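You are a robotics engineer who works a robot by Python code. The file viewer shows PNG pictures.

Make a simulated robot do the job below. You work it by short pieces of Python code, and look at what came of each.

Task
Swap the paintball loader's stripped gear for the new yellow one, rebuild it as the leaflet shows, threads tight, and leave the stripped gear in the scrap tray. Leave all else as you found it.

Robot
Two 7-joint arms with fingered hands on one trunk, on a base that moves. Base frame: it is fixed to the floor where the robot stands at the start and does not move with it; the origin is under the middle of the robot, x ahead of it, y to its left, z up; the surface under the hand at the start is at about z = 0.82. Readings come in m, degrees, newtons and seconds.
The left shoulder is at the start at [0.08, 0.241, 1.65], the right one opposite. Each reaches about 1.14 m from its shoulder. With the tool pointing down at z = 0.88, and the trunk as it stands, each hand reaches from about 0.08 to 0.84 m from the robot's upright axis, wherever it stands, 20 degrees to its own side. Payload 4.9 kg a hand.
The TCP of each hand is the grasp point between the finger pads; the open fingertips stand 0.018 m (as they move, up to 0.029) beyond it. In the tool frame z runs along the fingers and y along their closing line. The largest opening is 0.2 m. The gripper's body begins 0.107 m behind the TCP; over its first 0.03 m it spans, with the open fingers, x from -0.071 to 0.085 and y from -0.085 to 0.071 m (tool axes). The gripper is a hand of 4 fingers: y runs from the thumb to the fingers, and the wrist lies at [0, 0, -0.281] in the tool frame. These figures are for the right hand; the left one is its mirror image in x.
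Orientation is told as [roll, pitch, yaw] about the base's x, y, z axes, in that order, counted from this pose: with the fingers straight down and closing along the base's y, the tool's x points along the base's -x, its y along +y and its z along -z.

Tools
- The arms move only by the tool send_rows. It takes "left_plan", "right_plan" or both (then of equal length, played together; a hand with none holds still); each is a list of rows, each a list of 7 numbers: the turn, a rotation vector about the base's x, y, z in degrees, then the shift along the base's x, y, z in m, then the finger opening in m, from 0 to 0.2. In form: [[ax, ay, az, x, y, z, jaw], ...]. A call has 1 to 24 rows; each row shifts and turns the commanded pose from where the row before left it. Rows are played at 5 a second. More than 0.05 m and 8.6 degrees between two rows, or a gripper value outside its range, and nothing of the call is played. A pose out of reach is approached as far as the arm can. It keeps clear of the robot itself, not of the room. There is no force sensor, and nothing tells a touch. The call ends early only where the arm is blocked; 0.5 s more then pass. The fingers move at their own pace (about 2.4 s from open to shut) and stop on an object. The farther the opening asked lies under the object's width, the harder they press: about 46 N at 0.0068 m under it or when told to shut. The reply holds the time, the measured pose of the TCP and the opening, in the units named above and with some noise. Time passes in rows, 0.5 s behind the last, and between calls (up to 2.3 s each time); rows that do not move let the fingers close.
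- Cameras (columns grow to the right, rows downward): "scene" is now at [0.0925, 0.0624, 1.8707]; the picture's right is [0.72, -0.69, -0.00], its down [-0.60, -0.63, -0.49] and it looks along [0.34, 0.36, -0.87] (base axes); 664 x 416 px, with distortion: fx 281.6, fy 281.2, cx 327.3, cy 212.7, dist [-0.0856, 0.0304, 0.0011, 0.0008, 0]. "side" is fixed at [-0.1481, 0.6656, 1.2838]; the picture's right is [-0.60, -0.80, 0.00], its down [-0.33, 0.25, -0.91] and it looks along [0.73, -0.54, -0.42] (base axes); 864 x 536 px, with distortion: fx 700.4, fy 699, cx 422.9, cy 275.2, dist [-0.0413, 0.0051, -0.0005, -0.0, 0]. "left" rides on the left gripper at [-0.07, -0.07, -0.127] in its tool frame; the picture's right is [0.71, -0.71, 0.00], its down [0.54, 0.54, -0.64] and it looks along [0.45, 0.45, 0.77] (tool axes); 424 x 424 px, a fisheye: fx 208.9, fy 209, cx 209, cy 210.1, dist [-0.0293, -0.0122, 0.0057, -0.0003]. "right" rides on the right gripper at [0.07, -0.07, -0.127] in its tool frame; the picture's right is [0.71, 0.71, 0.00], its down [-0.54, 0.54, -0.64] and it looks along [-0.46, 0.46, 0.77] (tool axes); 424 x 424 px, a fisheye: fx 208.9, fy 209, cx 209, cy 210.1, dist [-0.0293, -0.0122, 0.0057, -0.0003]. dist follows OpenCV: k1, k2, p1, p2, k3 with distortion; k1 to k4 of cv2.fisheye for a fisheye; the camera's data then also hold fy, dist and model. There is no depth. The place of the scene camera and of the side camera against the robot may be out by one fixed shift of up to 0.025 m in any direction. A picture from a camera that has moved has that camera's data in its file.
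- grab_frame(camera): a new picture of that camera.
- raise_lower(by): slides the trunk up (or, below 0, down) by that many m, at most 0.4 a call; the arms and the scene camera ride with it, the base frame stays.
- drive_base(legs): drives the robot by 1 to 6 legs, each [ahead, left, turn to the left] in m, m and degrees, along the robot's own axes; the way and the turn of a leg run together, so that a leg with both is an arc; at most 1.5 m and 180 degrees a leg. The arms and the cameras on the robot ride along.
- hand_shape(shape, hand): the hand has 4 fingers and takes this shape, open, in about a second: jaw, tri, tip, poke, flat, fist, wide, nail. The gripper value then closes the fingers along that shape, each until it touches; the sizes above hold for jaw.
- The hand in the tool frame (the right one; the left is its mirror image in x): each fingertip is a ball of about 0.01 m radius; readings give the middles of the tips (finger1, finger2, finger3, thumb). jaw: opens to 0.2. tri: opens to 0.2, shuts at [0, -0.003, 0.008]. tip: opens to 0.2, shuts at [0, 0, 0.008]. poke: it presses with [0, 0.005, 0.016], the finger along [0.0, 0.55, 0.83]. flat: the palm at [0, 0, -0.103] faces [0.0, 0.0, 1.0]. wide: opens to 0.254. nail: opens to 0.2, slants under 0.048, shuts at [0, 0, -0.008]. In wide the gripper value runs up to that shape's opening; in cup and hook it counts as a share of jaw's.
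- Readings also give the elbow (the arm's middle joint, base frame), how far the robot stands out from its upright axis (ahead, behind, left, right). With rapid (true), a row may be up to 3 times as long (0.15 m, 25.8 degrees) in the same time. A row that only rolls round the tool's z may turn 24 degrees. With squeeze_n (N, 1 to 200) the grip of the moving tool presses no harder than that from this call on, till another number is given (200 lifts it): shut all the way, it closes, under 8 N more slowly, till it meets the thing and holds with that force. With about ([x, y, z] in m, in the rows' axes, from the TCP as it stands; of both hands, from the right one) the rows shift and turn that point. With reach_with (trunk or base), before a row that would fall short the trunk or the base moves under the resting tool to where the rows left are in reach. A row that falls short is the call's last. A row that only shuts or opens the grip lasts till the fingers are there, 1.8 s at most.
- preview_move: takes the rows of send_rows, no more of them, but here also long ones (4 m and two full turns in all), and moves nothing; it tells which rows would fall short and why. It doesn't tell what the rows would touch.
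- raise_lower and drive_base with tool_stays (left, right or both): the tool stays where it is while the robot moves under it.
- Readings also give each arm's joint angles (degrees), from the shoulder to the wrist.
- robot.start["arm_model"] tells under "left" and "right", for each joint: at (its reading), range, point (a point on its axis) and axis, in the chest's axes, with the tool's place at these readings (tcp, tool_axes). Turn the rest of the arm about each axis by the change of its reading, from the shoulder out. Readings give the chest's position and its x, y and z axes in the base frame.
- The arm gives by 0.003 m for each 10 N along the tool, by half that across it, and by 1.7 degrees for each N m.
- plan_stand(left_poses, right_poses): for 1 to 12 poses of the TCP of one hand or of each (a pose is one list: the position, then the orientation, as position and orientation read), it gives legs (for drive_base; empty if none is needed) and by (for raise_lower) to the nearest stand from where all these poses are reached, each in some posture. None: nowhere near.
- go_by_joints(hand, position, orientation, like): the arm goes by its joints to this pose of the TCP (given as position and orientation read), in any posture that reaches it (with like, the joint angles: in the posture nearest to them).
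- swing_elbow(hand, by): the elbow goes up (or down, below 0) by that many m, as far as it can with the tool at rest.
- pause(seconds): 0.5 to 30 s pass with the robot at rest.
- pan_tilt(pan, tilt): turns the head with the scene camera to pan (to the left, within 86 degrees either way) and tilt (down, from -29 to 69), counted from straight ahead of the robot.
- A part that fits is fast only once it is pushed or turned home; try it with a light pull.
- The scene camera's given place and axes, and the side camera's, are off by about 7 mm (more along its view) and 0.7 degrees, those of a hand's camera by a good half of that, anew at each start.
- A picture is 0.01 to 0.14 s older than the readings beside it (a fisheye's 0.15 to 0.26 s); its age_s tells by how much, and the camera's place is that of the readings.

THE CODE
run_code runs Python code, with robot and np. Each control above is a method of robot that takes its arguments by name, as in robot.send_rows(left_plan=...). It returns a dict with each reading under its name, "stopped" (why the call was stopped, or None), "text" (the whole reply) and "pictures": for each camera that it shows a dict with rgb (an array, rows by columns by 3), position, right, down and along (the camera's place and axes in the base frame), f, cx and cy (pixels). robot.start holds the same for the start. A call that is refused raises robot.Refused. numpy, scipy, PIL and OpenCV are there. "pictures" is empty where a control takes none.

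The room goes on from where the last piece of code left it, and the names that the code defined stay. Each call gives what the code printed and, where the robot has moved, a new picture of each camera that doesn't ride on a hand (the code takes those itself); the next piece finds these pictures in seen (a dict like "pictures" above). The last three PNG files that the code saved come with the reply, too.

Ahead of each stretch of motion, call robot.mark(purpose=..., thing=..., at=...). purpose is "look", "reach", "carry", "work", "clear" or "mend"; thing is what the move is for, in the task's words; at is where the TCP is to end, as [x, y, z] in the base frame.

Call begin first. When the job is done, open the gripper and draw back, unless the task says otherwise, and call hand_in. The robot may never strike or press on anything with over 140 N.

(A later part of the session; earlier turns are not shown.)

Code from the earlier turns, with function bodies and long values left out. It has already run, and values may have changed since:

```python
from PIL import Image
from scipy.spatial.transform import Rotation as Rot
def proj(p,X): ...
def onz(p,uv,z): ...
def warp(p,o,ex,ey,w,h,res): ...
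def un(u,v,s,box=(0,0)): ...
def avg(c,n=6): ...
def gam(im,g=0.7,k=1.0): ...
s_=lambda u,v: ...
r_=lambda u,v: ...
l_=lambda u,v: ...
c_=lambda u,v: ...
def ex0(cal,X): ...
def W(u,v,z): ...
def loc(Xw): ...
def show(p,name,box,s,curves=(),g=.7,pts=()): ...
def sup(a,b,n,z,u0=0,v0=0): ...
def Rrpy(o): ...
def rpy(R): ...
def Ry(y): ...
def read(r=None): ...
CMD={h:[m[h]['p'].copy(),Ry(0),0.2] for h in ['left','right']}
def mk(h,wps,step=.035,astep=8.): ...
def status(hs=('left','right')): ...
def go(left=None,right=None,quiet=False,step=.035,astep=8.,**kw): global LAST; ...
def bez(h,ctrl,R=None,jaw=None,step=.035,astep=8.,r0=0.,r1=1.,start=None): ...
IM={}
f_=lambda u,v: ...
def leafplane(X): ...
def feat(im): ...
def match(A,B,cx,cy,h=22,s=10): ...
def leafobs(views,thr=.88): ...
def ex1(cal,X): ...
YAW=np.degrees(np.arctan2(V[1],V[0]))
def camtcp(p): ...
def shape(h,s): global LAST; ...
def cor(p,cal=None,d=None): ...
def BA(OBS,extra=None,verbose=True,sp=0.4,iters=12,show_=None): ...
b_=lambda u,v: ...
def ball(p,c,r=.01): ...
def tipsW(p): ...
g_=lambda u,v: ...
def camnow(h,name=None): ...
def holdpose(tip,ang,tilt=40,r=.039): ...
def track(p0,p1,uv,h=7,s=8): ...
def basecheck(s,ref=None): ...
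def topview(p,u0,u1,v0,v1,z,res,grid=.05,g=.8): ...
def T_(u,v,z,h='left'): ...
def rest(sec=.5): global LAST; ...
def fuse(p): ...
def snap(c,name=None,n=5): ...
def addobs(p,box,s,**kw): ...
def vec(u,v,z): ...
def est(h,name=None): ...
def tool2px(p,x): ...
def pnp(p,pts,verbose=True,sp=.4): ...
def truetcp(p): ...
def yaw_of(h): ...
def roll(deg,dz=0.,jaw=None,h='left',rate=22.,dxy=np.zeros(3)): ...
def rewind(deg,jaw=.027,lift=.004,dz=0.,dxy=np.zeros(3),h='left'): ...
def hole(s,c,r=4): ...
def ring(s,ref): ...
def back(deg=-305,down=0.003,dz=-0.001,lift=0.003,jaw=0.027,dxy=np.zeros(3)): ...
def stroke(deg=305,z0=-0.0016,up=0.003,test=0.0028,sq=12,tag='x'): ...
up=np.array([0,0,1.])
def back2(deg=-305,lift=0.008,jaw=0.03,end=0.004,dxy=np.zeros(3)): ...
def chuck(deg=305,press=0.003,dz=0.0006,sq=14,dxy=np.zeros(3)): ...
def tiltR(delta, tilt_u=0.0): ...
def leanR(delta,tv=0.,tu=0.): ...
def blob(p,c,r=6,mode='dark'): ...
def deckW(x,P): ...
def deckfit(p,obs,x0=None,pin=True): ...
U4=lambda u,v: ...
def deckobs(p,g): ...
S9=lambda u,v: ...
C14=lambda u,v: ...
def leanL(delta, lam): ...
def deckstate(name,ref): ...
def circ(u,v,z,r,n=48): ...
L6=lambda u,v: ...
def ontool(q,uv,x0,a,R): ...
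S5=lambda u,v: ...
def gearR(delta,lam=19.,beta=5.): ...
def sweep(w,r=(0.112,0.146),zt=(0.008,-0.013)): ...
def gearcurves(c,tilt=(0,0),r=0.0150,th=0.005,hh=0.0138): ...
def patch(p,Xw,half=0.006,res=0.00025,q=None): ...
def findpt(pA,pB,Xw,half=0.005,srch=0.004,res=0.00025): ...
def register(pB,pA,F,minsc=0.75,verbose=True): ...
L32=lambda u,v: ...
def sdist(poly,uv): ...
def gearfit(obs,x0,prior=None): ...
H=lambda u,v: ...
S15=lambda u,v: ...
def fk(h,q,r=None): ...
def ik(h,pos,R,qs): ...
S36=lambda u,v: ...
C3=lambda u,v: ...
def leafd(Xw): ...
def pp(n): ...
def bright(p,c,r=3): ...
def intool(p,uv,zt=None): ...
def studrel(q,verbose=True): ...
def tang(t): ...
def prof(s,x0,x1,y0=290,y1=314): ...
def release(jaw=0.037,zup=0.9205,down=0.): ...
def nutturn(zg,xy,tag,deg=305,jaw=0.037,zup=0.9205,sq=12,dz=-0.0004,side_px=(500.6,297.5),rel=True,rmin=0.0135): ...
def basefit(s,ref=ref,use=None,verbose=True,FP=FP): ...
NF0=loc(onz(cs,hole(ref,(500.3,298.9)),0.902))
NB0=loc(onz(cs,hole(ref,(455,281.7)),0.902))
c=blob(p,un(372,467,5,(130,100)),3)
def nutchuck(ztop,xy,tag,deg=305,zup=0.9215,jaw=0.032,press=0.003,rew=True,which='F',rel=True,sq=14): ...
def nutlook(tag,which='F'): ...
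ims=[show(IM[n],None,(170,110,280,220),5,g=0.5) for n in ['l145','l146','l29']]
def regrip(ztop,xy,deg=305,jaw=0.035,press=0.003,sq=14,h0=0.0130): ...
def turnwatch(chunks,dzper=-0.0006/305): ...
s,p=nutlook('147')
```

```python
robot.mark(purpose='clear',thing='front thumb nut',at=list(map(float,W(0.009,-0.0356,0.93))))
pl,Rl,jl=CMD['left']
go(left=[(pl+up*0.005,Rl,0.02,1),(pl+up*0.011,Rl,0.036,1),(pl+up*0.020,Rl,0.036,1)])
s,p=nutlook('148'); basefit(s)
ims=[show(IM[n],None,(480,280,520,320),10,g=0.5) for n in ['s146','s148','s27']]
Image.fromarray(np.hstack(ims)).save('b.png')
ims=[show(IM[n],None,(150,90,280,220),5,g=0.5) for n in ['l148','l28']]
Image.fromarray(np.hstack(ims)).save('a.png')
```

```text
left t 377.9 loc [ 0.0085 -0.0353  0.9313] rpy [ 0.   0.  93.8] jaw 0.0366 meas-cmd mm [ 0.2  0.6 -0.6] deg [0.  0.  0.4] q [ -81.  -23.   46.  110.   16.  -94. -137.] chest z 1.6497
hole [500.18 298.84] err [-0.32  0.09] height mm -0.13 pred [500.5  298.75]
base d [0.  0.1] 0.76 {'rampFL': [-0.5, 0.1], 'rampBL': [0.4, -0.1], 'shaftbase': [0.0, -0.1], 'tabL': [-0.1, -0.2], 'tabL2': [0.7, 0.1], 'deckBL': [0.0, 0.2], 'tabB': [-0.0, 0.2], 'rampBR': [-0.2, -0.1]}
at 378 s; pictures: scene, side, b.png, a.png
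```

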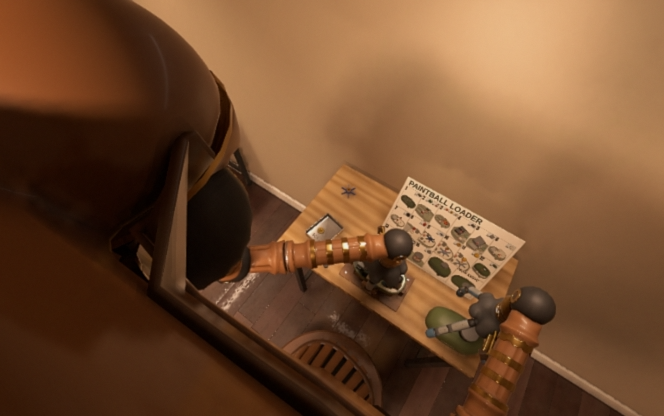

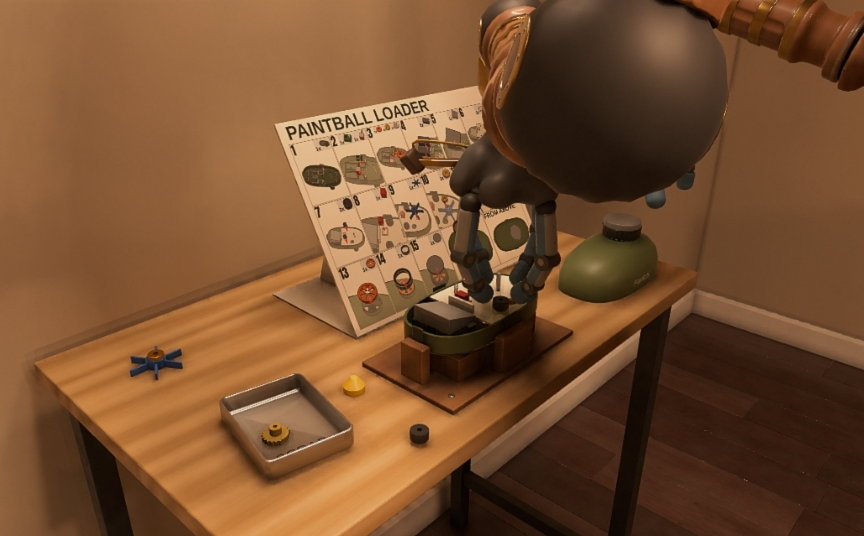

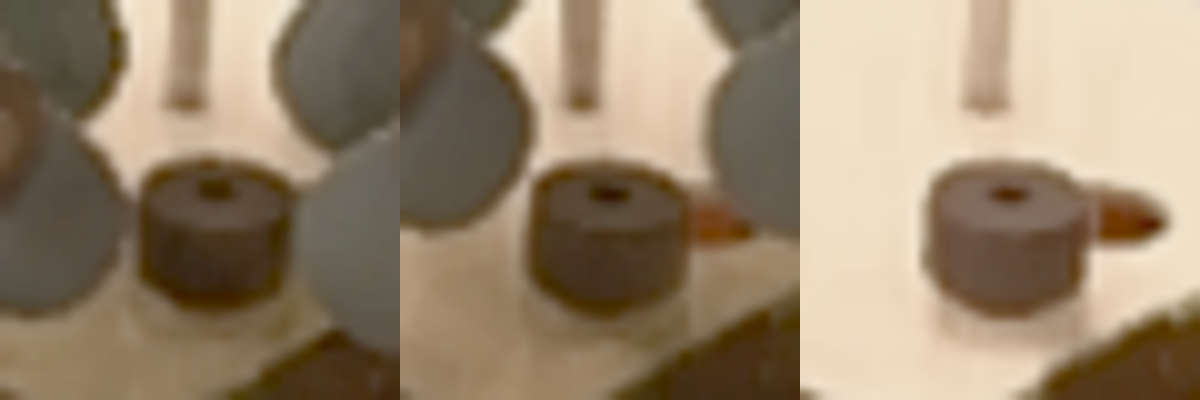

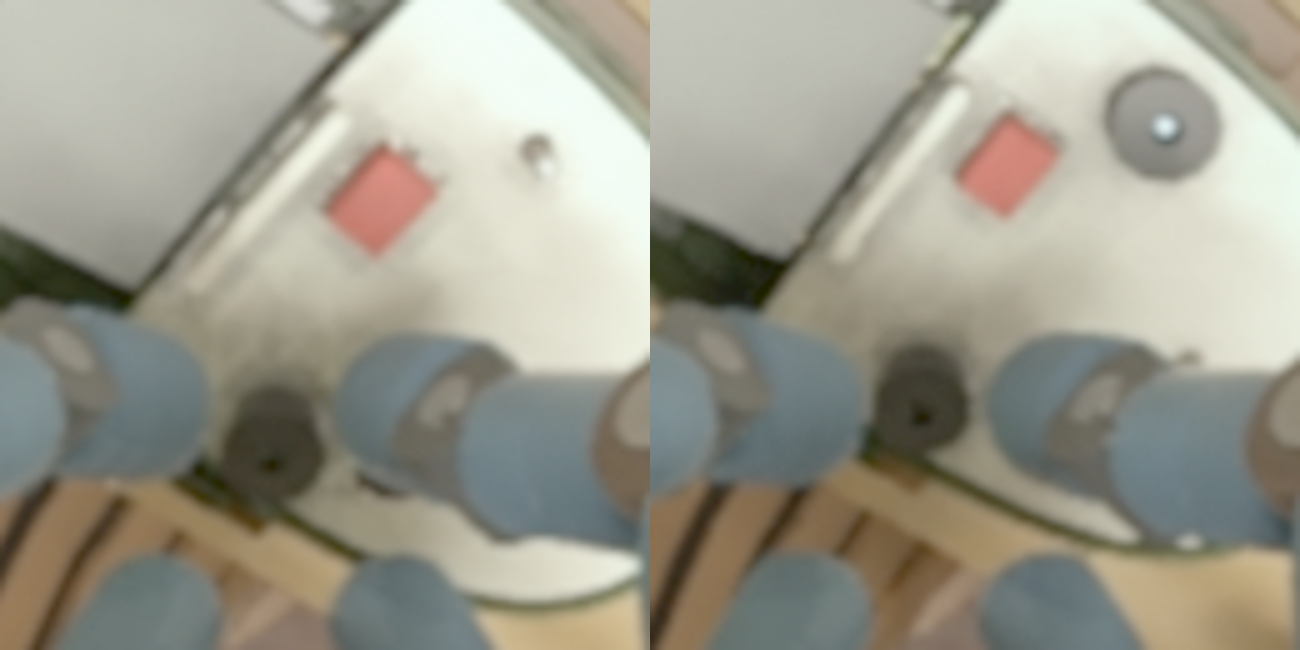

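```python
robot.mark(purpose='reach',thing='back thumb nut',at=list(map(float,W(-0.1828,-0.0783,0.842))))
s=IM['s148']; print(loc(onz(cor(s),hole(s,(418.8,429)),0.834)), loc(onz(cor(IM['s129']),hole(IM['s129'],(385.6,406.7)),0.834)))
w=bez('left',[W(0.005,-0.04,0.965),W(-0.18,-0.078,0.985),W(-0.183,-0.078,0.93),W(-0.183,-0.078,0.866)],Ry(YAW-135),jaw=0.036,astep=8.4,r1=0.95)
rows,_=mk('left',w); print(len(rows),np.linalg.norm(np.array(rows)[:,:3],axis=1).max(),np.array(rows)[:,2].sum())
print([loc(a[0]).round(3).tolist() for a in w[::2]])
print(robot.preview_move(left_plan=rows)['text'][:400])
go(left=w)
p=snap('left','l149'); s=snap('side','s149')
show(p,'a.png',(140,110,280,250),6,curves=[circ(-0.1828,-0.0783,0.835,0.010)])
```

```text
[-0.1816 -0.0789  0.834 ] [-0.1778 -0.025   0.834 ]
23 8.120498501122524 142.00000000000017
[[0.006, -0.037, 0.938], [-0.007, -0.04, 0.947], [-0.027, -0.045, 0.953], [-0.051, -0.05, 0.958], [-0.077, -0.056, 0.96], [-0.105, -0.062, 0.959], [-0.132, -0.068, 0.953], [-0.157, -0.073, 0.941], [-0.174, -0.076, 0.921], [-0.181, -0.078, 0.9], [-0.183, -0.078, 0.88], [-0.183, -0.078, 0.866]]
every row is in reach
left fingertips at the last pose, as now bent (base frame): [[0.326, 0.302, 0.856], [0.365, 0.31, 0.857], [0.358, 0.349, 0.857], [0.319, 0.341, 0.857]]
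left t 382.9 loc [-0.1845 -0.0778  0.8658] rpy [   0.     0.  -124.1] jaw 0.0366 meas-cmd mm [-0.1  1.5 -0.2] deg [0.  0.  0.5] q [-27. -27.  26. 108.  12. -83. -32.] chest z 1.6488
at 383 s; pictures: scene, side, a.png
```

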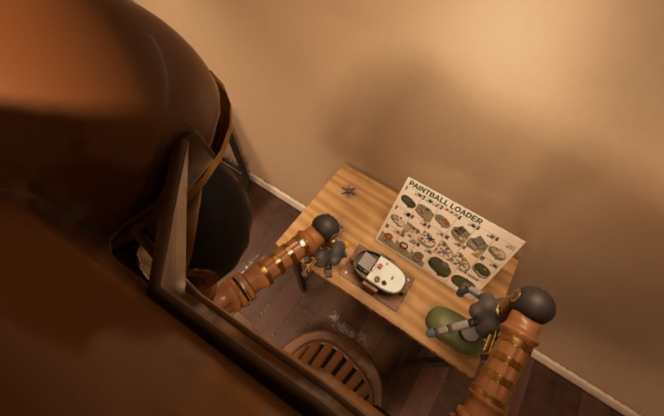

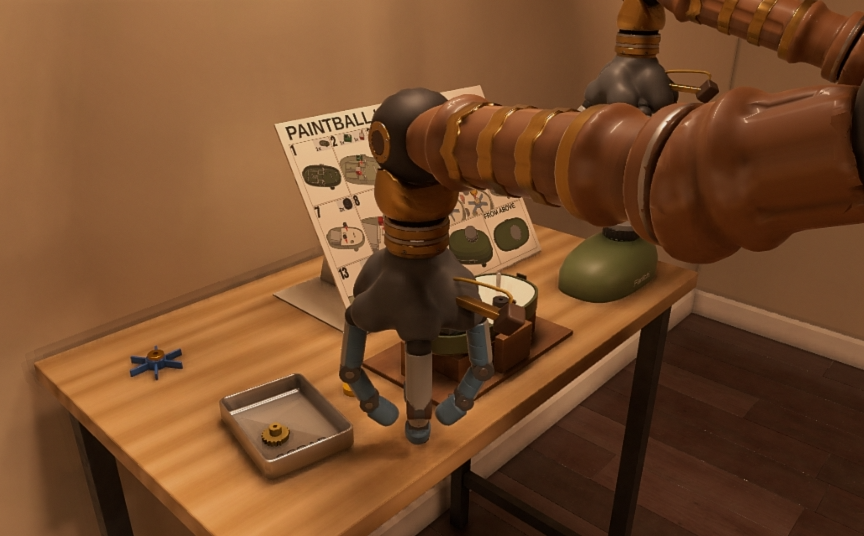

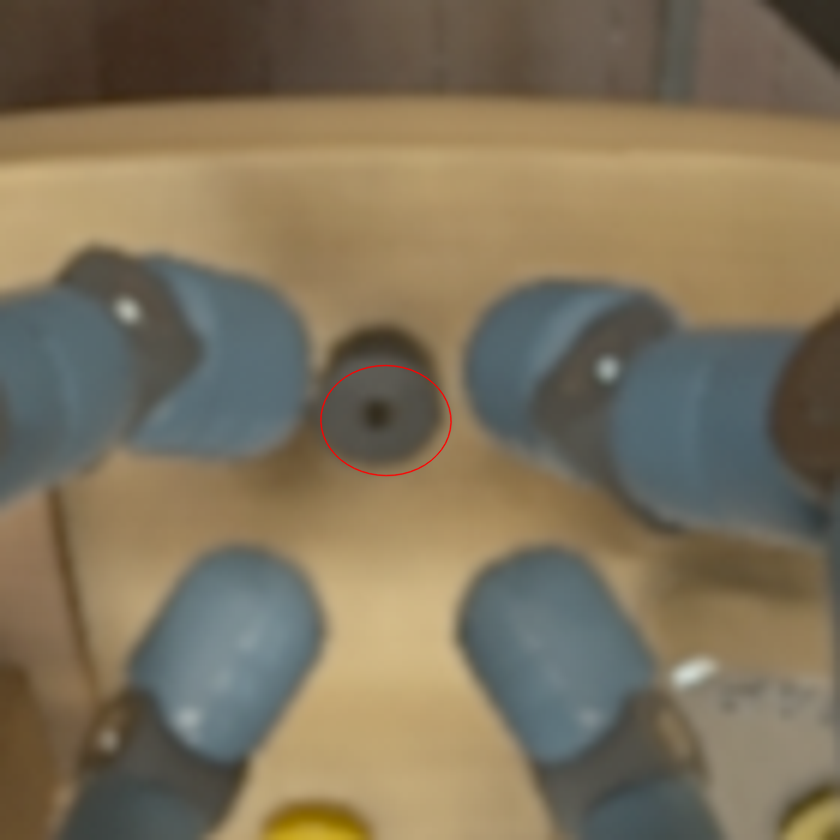

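```python
p=IM['l149']; c=blob(p,un(377,413,6,(140,110)),4); N=loc(onz(cor(p),c,0.8345)); tc=loc(camtcp(p)[0]); print(N,tc)
pl,Rl,jl=CMD['left']
xy=loc(pl)[:2]+(N-tc)[:2]*0.6; print(xy)
pg=W(xy[0],xy[1],0.8432)
go(left=[(pg+up*0.012,Rl,0.034,1),(pg+up*0.004,Rl,0.031,1),(pg,Rl,0.028,1),(None,None,0.008,1),(None,None,0.008,1)],squeeze_n=12)
print(*tang(read()['left']['tips']))
p=snap('left','l150',n=8)
a=show(p,None,(170,160,240,230),8); b=show(IM['l131'],None,(170,160,240,230),8)
Image.fromarray(np.hstack([a,b])).save('a.png')
cc=blob(p,(204.6,195),3); print(cc,intool(p,cc).round(4),blob(IM['l131'],(204.6,195.7),3),intool(IM['l131'],blob(IM['l131'],(204.6,195.7),3)).round(4))
```

```text
[-0.1815 -0.0794  0.8345] [-0.1839 -0.0768  0.8653]
[-0.1815 -0.0796]
left t 384.7 loc [-0.1822 -0.0782  0.8424] rpy [   0.     0.  -124.2] jaw 0.0231 meas-cmd mm [ 1.2  0.9 -0.8] deg [0.  0.  0.4] q [-27. -27.  25. 105.  11. -80. -32.] chest z 1.6488
[-0.   0.1  0.2 -0.5] [16.2 16.4 17.1 17.6] [6.4 6.3 5.4 5.8]
[204.7603 196.4802] [ 0.0001 -0.0001  0.0066] [204.6085 195.7809] [-0.      0.      0.0076]
at 385 s; pictures: scene, side, a.png
```

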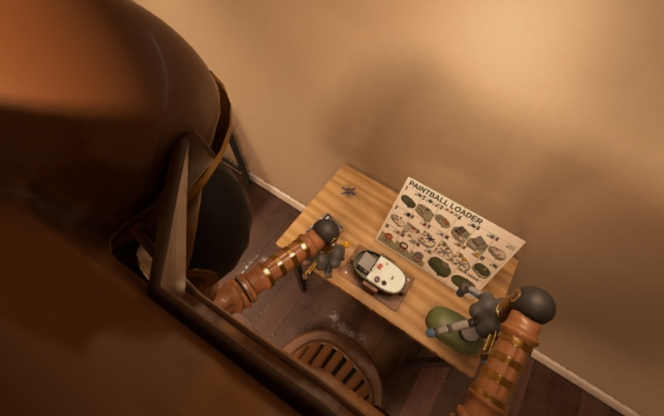

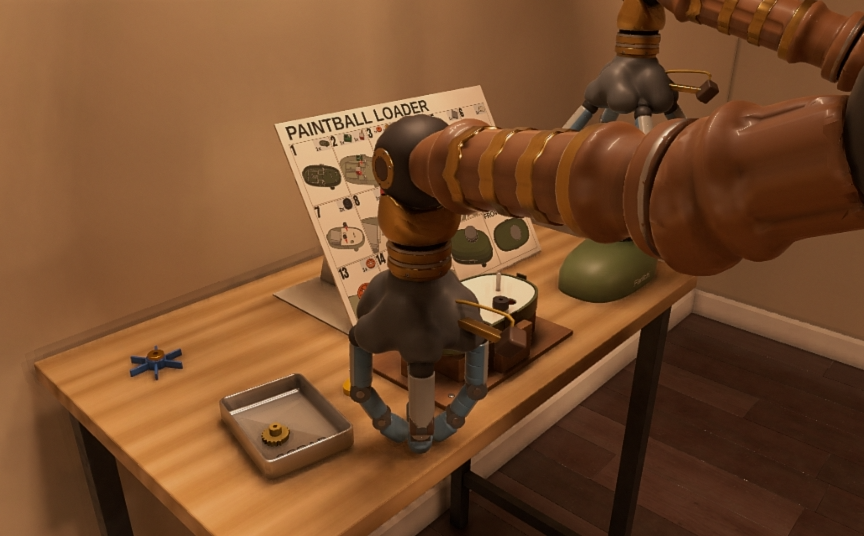

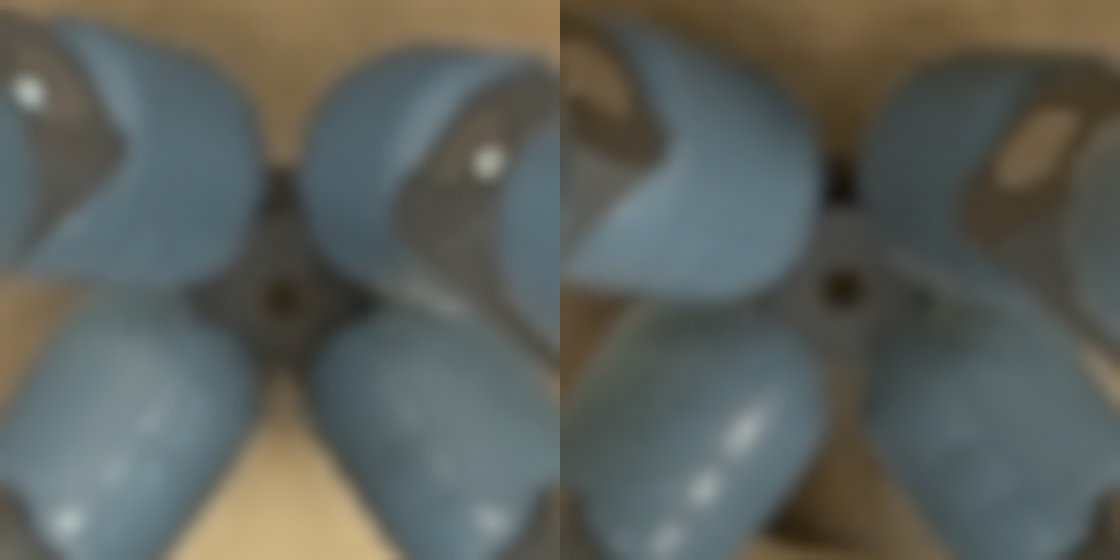

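```python
robot.mark(purpose='carry',thing='back thumb nut',at=list(map(float,W(0.008,0.0365,0.912))))
pl,Rl,jl=CMD['left']
p1=pl+up*0.006; p2=pl+up*0.02
w=[(p1,Rl,jl,1),(p2,Rl,jl,1)]+bez('left',[W(-0.182,-0.078,0.975),W(-0.06,0.0,0.98),W(0.008,0.036,0.975),W(0.008,0.036,0.9320)],Ry(YAW+5),astep=8.4,r0=0.0,r1=0.96,start=(p2,Rl,jl))
rows,_=mk('left',w); print(len(rows),np.linalg.norm(np.array(rows)[:,:3],axis=1).max(),np.array(rows)[:,2].sum())
print([loc(a[0]).round(3).tolist() for a in w[::2]])
go(left=w,squeeze_n=12)
print(*tang(read()['left']['tips']))
p=snap('left','l151',n=8); s=snap('side','s151')
a=show(p,None,(130,110,310,290),4); b=show(IM['l91'],None,(130,110,310,290),4)
Image.fromarray(np.hstack([a,b])).save('a.png')
im=show(p,None,(185,160,225,215),14,g=0.45); im2=show(IM['l91'],None,(185,160,225,215),14,g=0.45)
Image.fromarray(np.hstack([im,im2])).save('c.png')
show(s,'b.png',(410,235,530,325),7)
```

```text
24 8.272289005760095 140.00000000000003
[[-0.182, -0.08, 0.849], [-0.181, -0.079, 0.871], [-0.179, -0.077, 0.89], [-0.17, -0.071, 0.913], [-0.153, -0.061, 0.935], [-0.13, -0.046, 0.951], [-0.104, -0.03, 0.962], [-0.076, -0.013, 0.967], [-0.048, 0.004, 0.968], [-0.023, 0.018, 0.964], [-0.003, 0.03, 0.955], [0.007, 0.036, 0.939]]
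left t 389.9 loc [0.0085 0.0362 0.9316] rpy [ 0.1  0.2 15.7] jaw 0.0219 meas-cmd mm [ 0.3 -0.5 -0.4] deg [0.  0.2 0.3] q [ -4.  -5.  -7. 103.  -1. -98. 116.] chest z 1.6496
[-0.1  0.1  0.5 -0.5] [16.2 16.4 16.9 17.6] [7.  6.3 6.6 5.8]
at 390 s; pictures: scene, side, a.png, c.png, b.png
```

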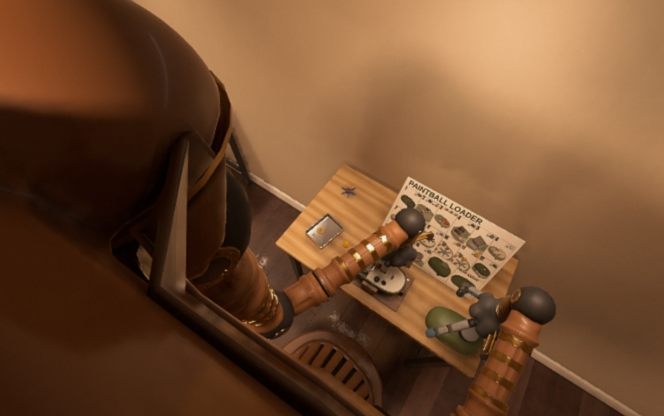

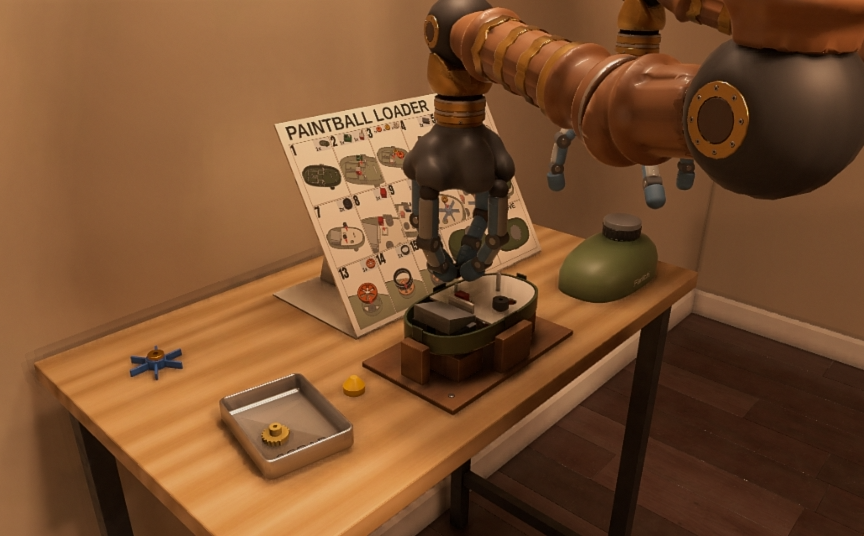

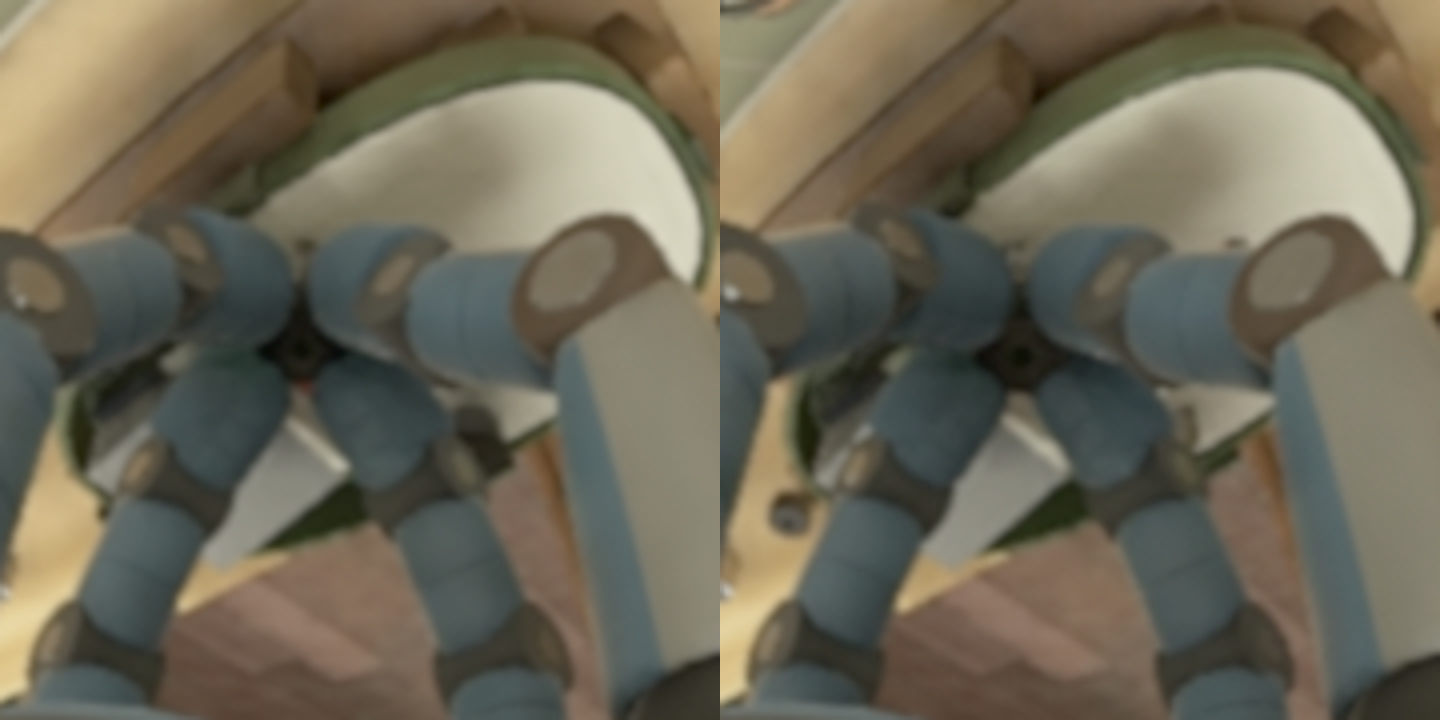

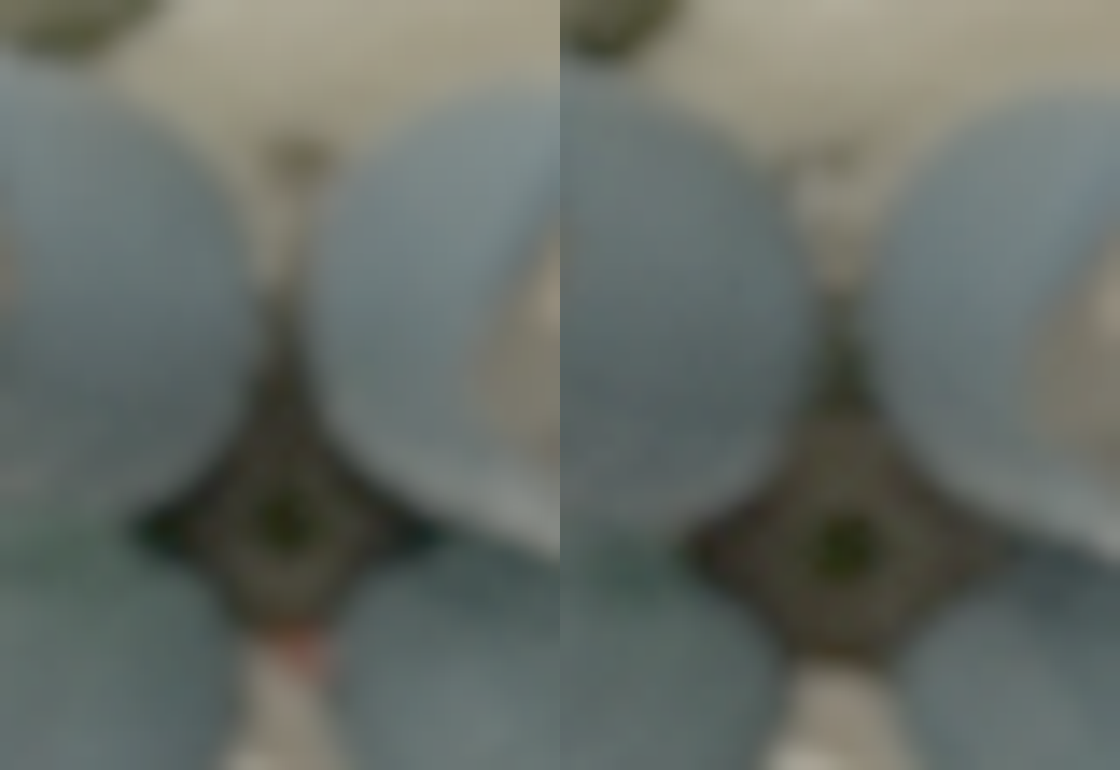

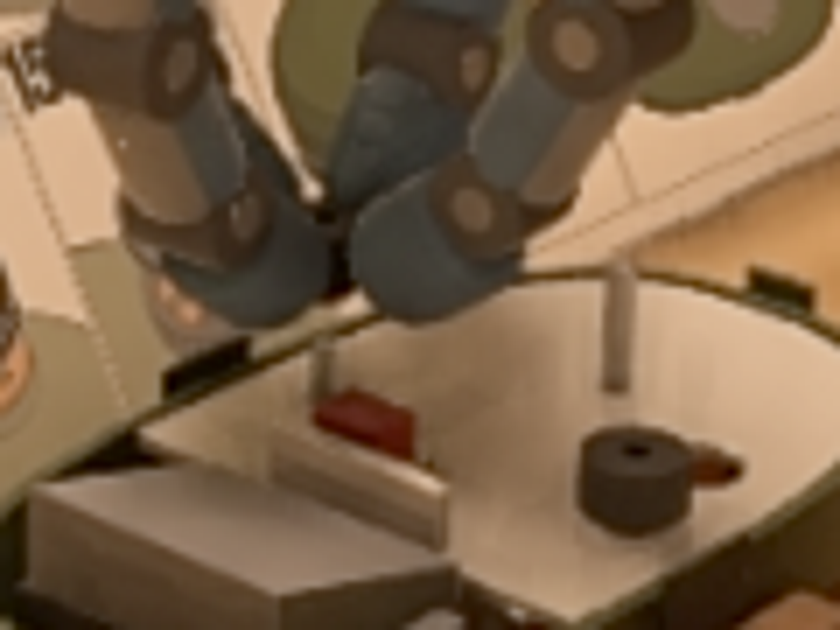

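```python
q=IM['l148']; sb=bright(q,un(543,165,5,(150,90)),2); print(sb,loc(onz(cor(q),sb,0.8995)),'tcp',loc(camtcp(q)[0]))
nf=blob(q,un(271,464,5,(150,90)),3); print('front nut',loc(onz(cor(q),nf,0.902)))
s=IM['s151']; cs=cor(s); F=basefit(s)
print('stud px pred',F(NB0).round(2),F(NB0+[0,0,0.023]).round(2),F(NB0-[0,0,0.008]).round(2))
p=IM['l151']; a,R=camtcp(p); print('tcp',loc(a),'nut top px pred',proj(cs,a+R@np.array([0,0,0.0066])).round(2))
for n,m in [('s91','l91'),('s88','l88')]:
    if n in IM:
        a2,R2=camtcp(IM[m]); print(n,'tcp px',proj(cor(IM[n]),a2+R2@np.array([0,0,0.004])).round(2),loc(a2)); F2=basefit(IM[n]); print(F2(NB0).round(2))
ims=[show(IM[n],None,(438,250,478,300),12,g=0.45) for n in ['s151','s91','s148'] if n in IM]
Image.fromarray(np.hstack(ims)).save('b.png')
show(p,'a.png',(185,160,225,215),14,g=0.45,curves=[circ(0.0095,0.0365,0.8878,0.003),circ(0.0095,0.0365,0.8995,0.002)])
```

```text
[259.     123.0455] [0.0087 0.0366 0.8995] tcp [ 0.0097 -0.0358  0.9309]
front nut [ 0.0091 -0.0372  0.902 ]
base d [-0.3  0.3] 0.95 {'rampFL': [-0.7, 0.1], 'rampBL': [0.3, -0.1], 'shaftbase': [0.1, -0.1], 'tabL': [-0.1, -0.1], 'tabL2': [0.3, -0.0], 'deckBL': [-0.2, 0.3]}
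stud px pred [455.56 281.47] [455.93 265.17] [455.43 287.06]
tcp [0.0075 0.0352 0.931 ] nut top px pred [455.68 266.45]
s91 tcp px [456.43 262.07] [0.0087 0.0351 0.9341]
base d [-0.2 -0.3] 2.95 {'rampFL': [-0.1, -0.0], 'rampBL': [-0.1, -0.0], 'shaftbase': [0.1, -0.2], 'tabL': [-0.0, -0.0], 'tabL2': [0.2, 0.2], 'deckBL': [0.2, -0.1], 'tabB': [-0.5, 0.3]}
[455.08 281.8 ]
s88 tcp px [455.29 277.52] [0.0097 0.0373 0.9114]
base d [-0.2 -0.1] 3.32 {'rampFL': [-0.1, -0.0], 'shaftbase': [0.1, -0.2], 'tabL': [0.2, 0.1], 'tabL2': [-0.1, 0.0]}
[454.84 281.81]
at 390 s; pictures: b.png, a.png
```

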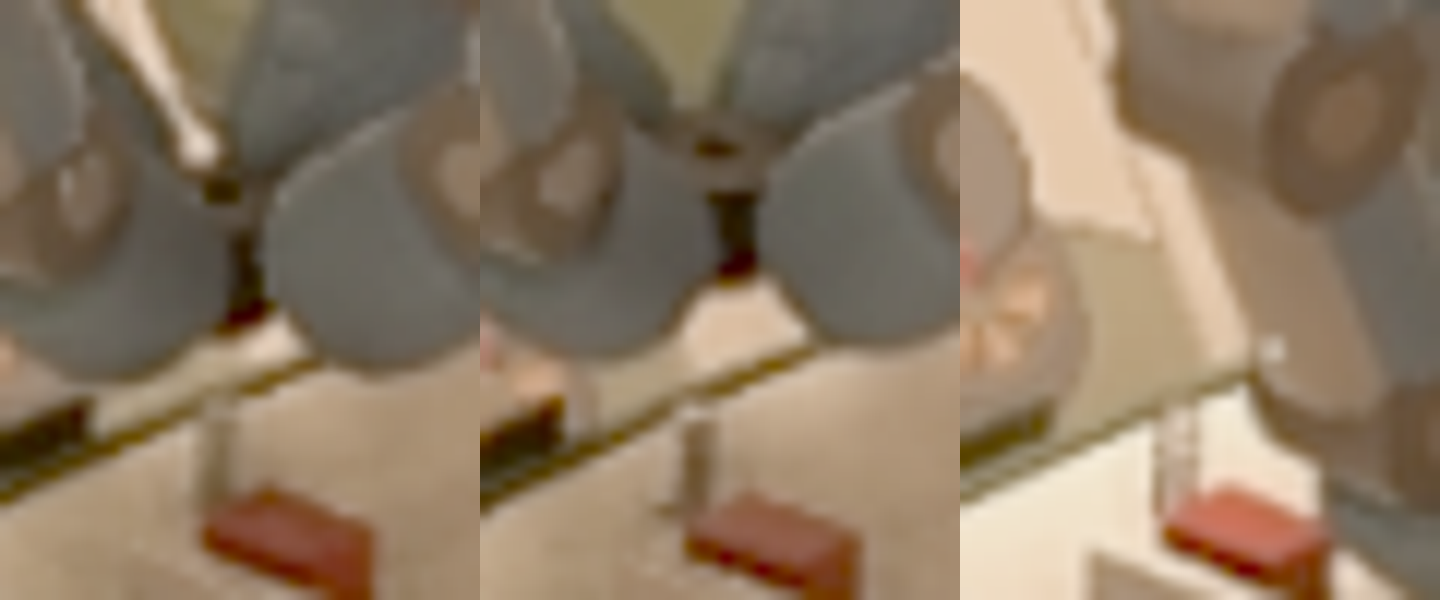

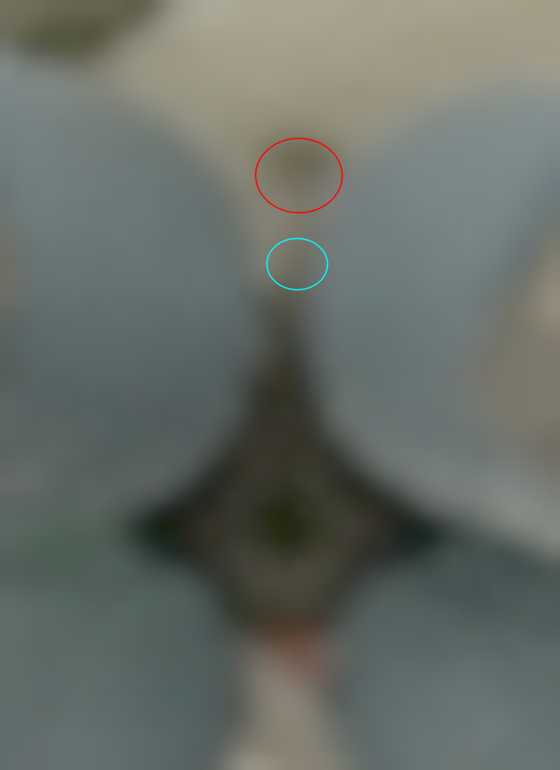

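```python
for n,(x_,y_) in {'l72':(285,157),'l132':(322,175),'l133':(298,208),'l91':(268,158),'l151':(298,160)}.items():
    q=dict(IM[n]); q.pop('d',None); uv=np.array(un(x_,y_,14,(185,160))); X_=onz(cor(q),uv,0.8878); a,R=camtcp(q); t=R.T@(X_-a)
    print(n,'toward cam %.1f'%(-(t[0]+t[1])/2**.5*1e3),'right %.1f'%((t[0]-t[1])/2**.5*1e3),'z %.4f'%a[2])
```

```text
l72 toward cam 2.1 right -0.4 z 0.9343
l132 toward cam 2.9 right 2.2 z 0.9303
l133 toward cam 3.6 right 0.7 z 0.9245
l91 toward cam 2.0 right -1.6 z 0.9341
l151 toward cam 3.7 right 0.6 z 0.9310
at 390 s; pictures: none, as the robot has not moved
```

```python
pl,Rl,jl=CMD['left']; d=vec(0.0007,0.0004,0)
go(left=[(pl+d-up*0.005,Rl,jl,1),(pl+d-up*0.009,Rl,jl,1),(pl+d-up*0.012,Rl,jl,1),(pl+d-up*0.0145,Rl,jl,1)],squeeze_n=12)
print(*tang(read()['left']['tips']))
p=snap('left','l152',n=8); s=snap('side','s152',n=8); print('tcp',loc(camtcp(p)[0])); F=basefit(s)
print('pred z=.9135',F(NB0+[0,0,0.0115]).round(2),'z=.9105',F(NB0+[0,0,0.0085]).round(2))
im=show(p,None,(185,160,225,215),12,g=0.45); im2=show(IM['l151'],None,(185,160,225,215),12,g=0.45)
Image.fromarray(np.hstack([im,im2])).save('a.png')
ims=[show(IM[n],None,(438,255,478,300),12,g=0.45) for n in ['s151','s152']]
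Image.fromarray(np.hstack(ims)).save('b.png')
```

```text
left t 391.0 loc [0.01   0.0363 0.9174] rpy [ 0.   0.2 15.7] jaw 0.0222 meas-cmd mm [ 0.2 -1.3 -0.1] deg [-0.1  0.2  0.3] q [ -4.  -5.  -7. 101.  -1. -96. 116.] chest z 1.6496
[-0.1  0.1  0.  -0.5] [16.2 16.4 15.9 17.6] [7.  6.3 5.7 5.8]
tcp [0.009  0.0358 0.9173]
base d [-0.3  0.3] 0.99 {'rampFL': [-0.7, 0.1], 'rampBL': [0.3, -0.1], 'shaftbase': [0.1, -0.1], 'tabL': [-0.1, -0.1], 'tabL2': [0.3, -0.0], 'deckBL': [-0.2, 0.2]}
pred z=.9135 [455.69 273.36] z=.9105 [455.64 275.48]
at 391 s; pictures: scene, side, a.png, b.png
```

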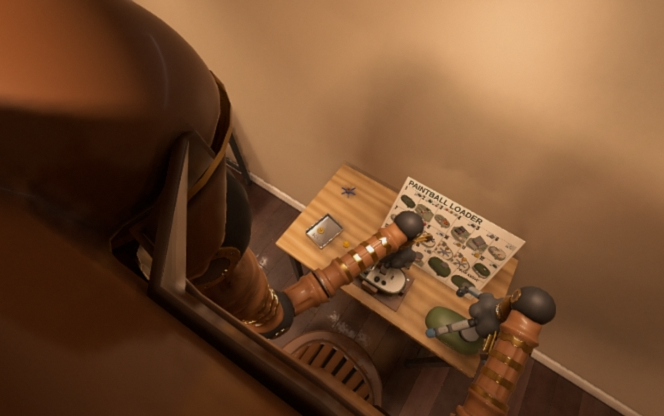

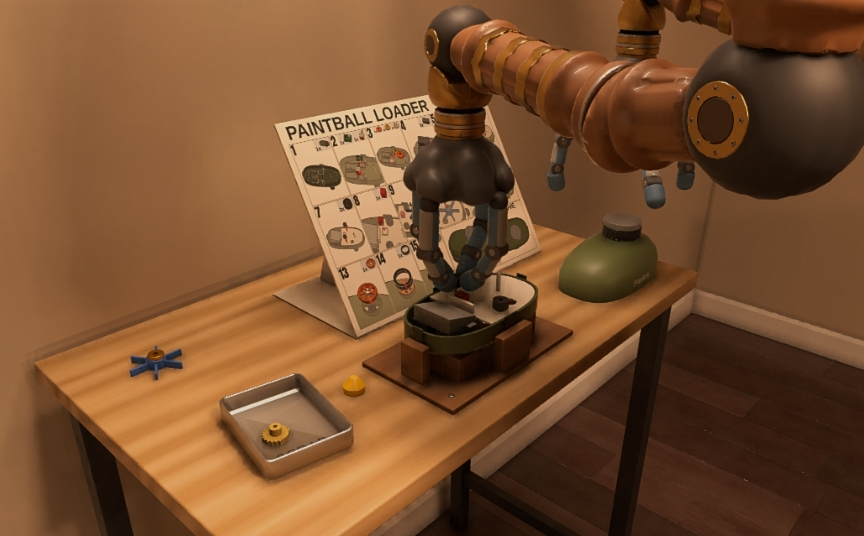

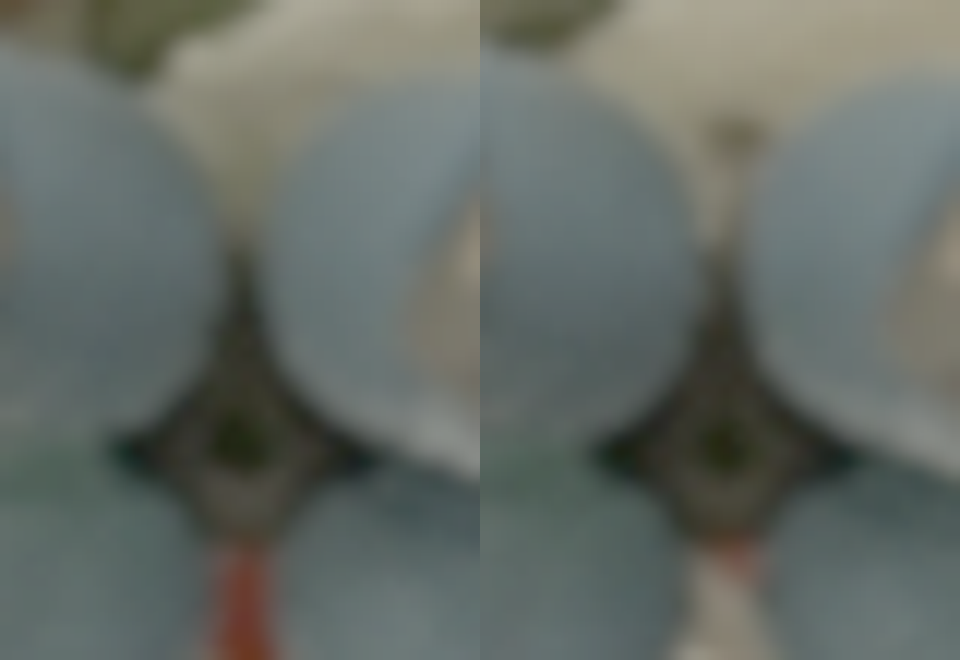

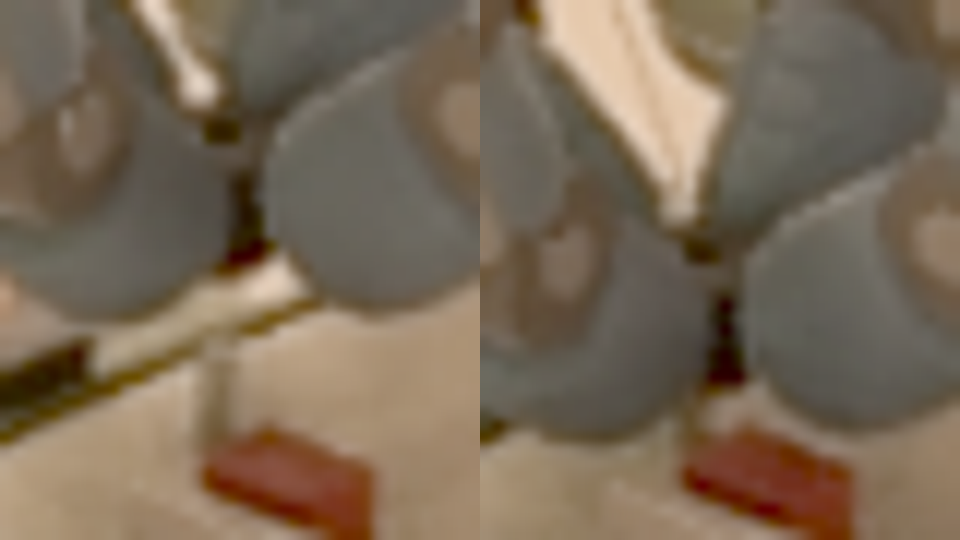

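```python
robot.mark(purpose='work',thing='back thumb nut',at=list(map(float,W(0.009,0.0364,0.917))))
pl,Rl,jl=CMD['left']; print(loc(pl)); pe=pl.copy(); pe[2]=0.9105
go(left=[(pl+(pe-pl)*0.55,Rl,jl,1),(pe,Rl,jl,1)],squeeze_n=12)
print(*tang(read()['left']['tips']))
s=snap('side','s153a',n=6); basecheck(s,IM['s152'])
pu=pe.copy(); pu[2]=0.9225
go(left=[(pe,Rl,0.033,1),(pe+(pu-pe)*0.5,Rl,0.033,1),(pu,Ry(YAW+11),0.033,1)],quiet=True); print(*tang(read()['left']['tips'])); status(['left'])
s,p=nutlook('153','B')
ims=[show(IM[n],None,(435,260,480,305),10,g=0.45) for n in ['s153a','s153','s27']]
Image.fromarray(np.hstack(ims)).save('b.png')
show(p,'a.png',(150,130,270,250),6,g=0.5)
```

```text
[0.0087 0.0364 0.9175]
left t 391.8 loc [0.0089 0.0372 0.9123] rpy [ 0.   0.1 15.7] jaw 0.0220 meas-cmd mm [ 0.8 -0.1  1.8] deg [-0.   0.1  0.3] q [ -4.  -5.  -7. 100.  -1. -95. 116.] chest z 1.6504
[-0.1  0.1  0.  -0.5] [16.2 16.4 15.9 17.6] [7.  6.3 5.7 5.8]
base px shift: cover corner ([-0.019999999552965164, -0.10000000149011612], 1.0) left cover corner ([0.33000001311302185, -0.14000000059604645], 0.99) tab ([-0.03999999910593033, -0.07999999821186066], 1.0)
[-0.  -0.9  0.  -0.1] [25.4 25.2 25.1 24.7] [7.3 7.7 7.9 7.3]
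left t 393.7 loc [0.0091 0.0351 0.923 ] rpy [ 0.1  0.3 22. ] jaw 0.0342 meas-cmd mm [-1.2 -0.7  0.5] deg [-0.   0.3  0.6] q [ -4.  -5.  -7. 102.  -1. -96. 123.] chest z 1.6491
hole [458.35 284.32] err [2.68 2.98] height mm -4.25 pred [455.67 281.34]
at 394 s; pictures: scene, side, b.png, a.png
```

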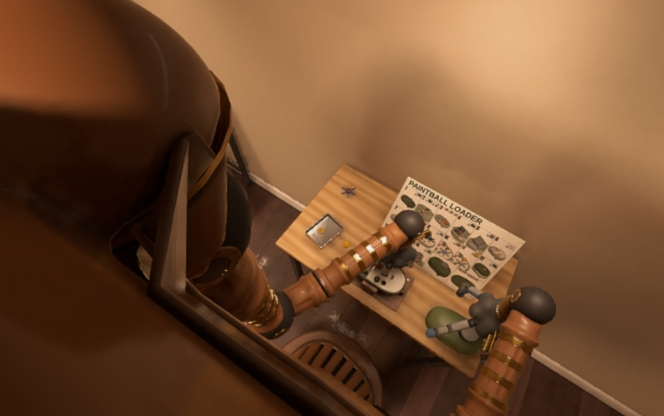

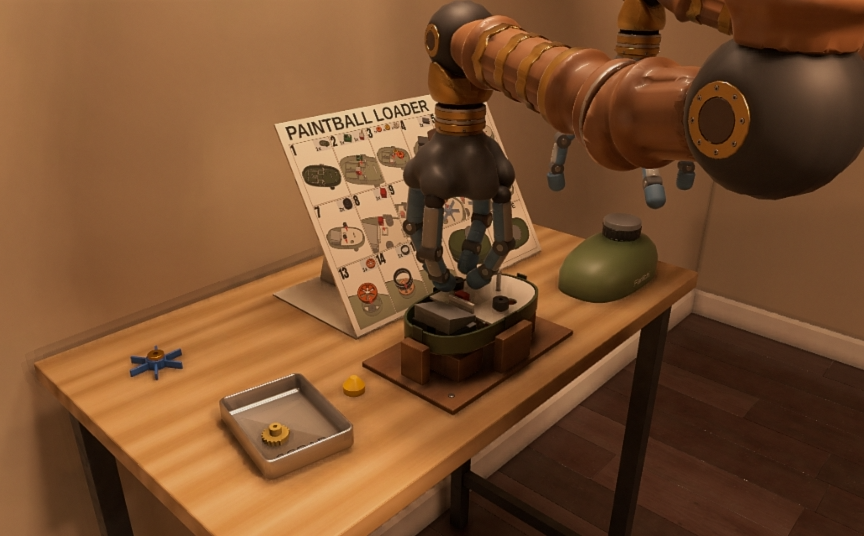

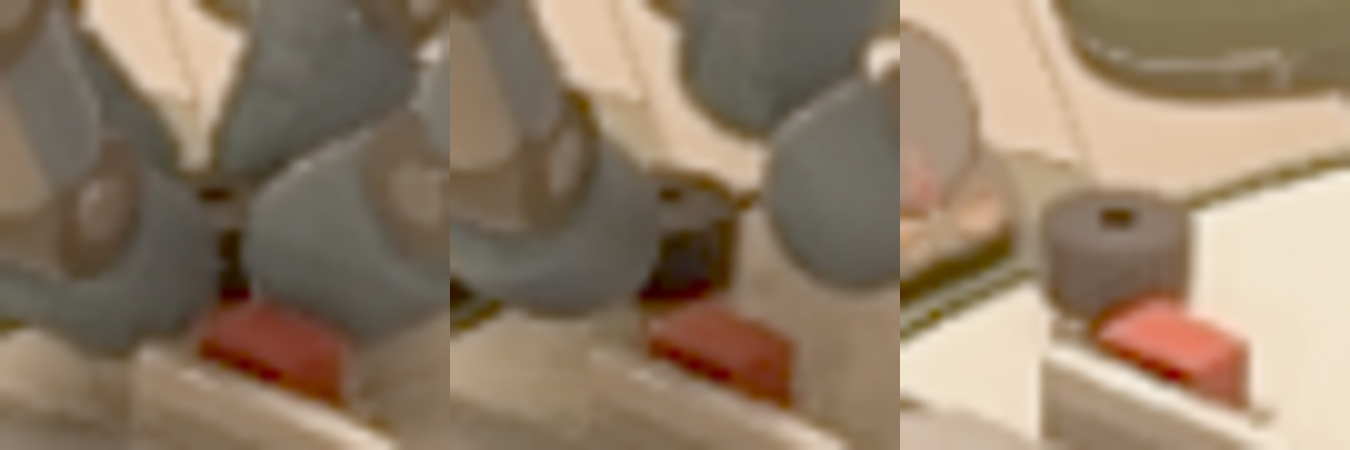

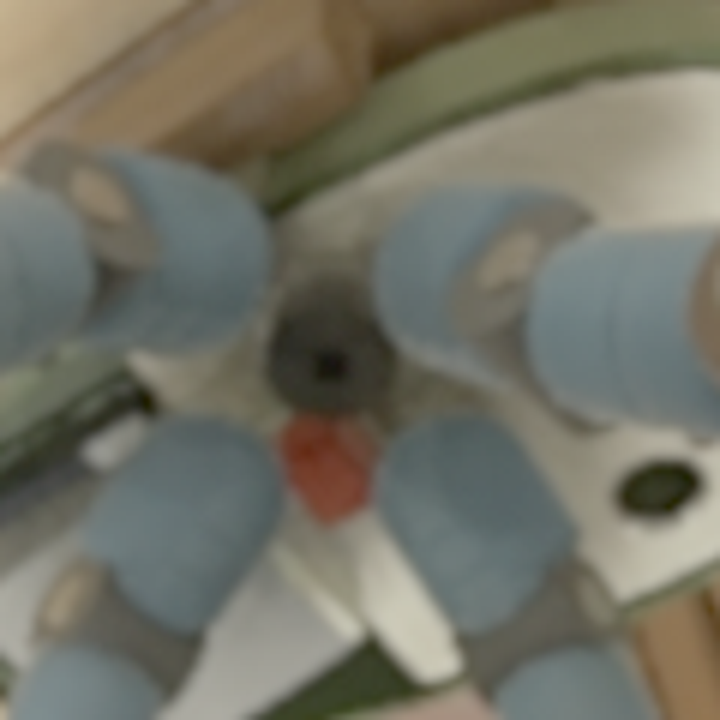

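```python
regrip(0.9055,(0.0086,0.0366),deg=27,jaw=0.033,press=0.004,h0=0.015)
go(left=roll(-315,dz=-0.0007,rate=23.5),quiet=True,squeeze_n=14)
print('end',*tang(read()['left']['tips'])); status(['left'])
def letgo(zup,jaw=0.034):
    pl,Rl,jl=CMD['left']; pu=pl.copy(); pu[2]=zup
    go(left=[(pl+(pu-pl)*0.45,Rl,jaw,1),(pu,Rl,jaw,1)],quiet=True); print('released',*tang(read()['left']['tips']))
letgo(0.9245)
s,p=nutlook('154','B')
ims=[show(IM[n],None,(435,260,480,305),10,g=0.45) for n in ['s153','s154','s27']]
Image.fromarray(np.hstack(ims)).save('b.png')
show(p,'a.png',(150,130,270,250),6,g=0.5)
```

```text
grip [ 0.9  0.6 -0.6  0.4] [12.8 13.  13.1 11.5] [4.2 3.5 5.5 4.6]
left t 395.7 loc [0.0094 0.0358 0.92  ] rpy [ 0.  -0.1 48.9] jaw 0.0208 meas-cmd mm [-0.6 -0.9  3.5] deg [ 0.1 -0.1  0.5] q [ -2.  -5.  -8. 101.  -1. -96. 150.] chest z 1.6493
end [ 0.9  1.5  0.9 -0.2] [12.8 12.8 13.9 11.3] [4.2 4.8 3.8 2.7]
left t 399.2 loc [0.008  0.0359 0.9197] rpy [ 0.2 -0.3 93.9] jaw 0.0209 meas-cmd mm [-0.8  0.5  3.9] deg [0.3 0.2 0.5] q [ -18.   -5.    6.  101.    0.  -96. -164.] chest z 1.649
released [-0.7 -0.4  0.   0.7] [26.1 27.6 26.1 26.8] [7.7 8.2 8.1 8.3]
hole [455.75 279.24] err [ 0.34 -2.17] height mm 3.10 pred [455.41 281.41]
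at 400 s; pictures: scene, side, b.png, a.png
```

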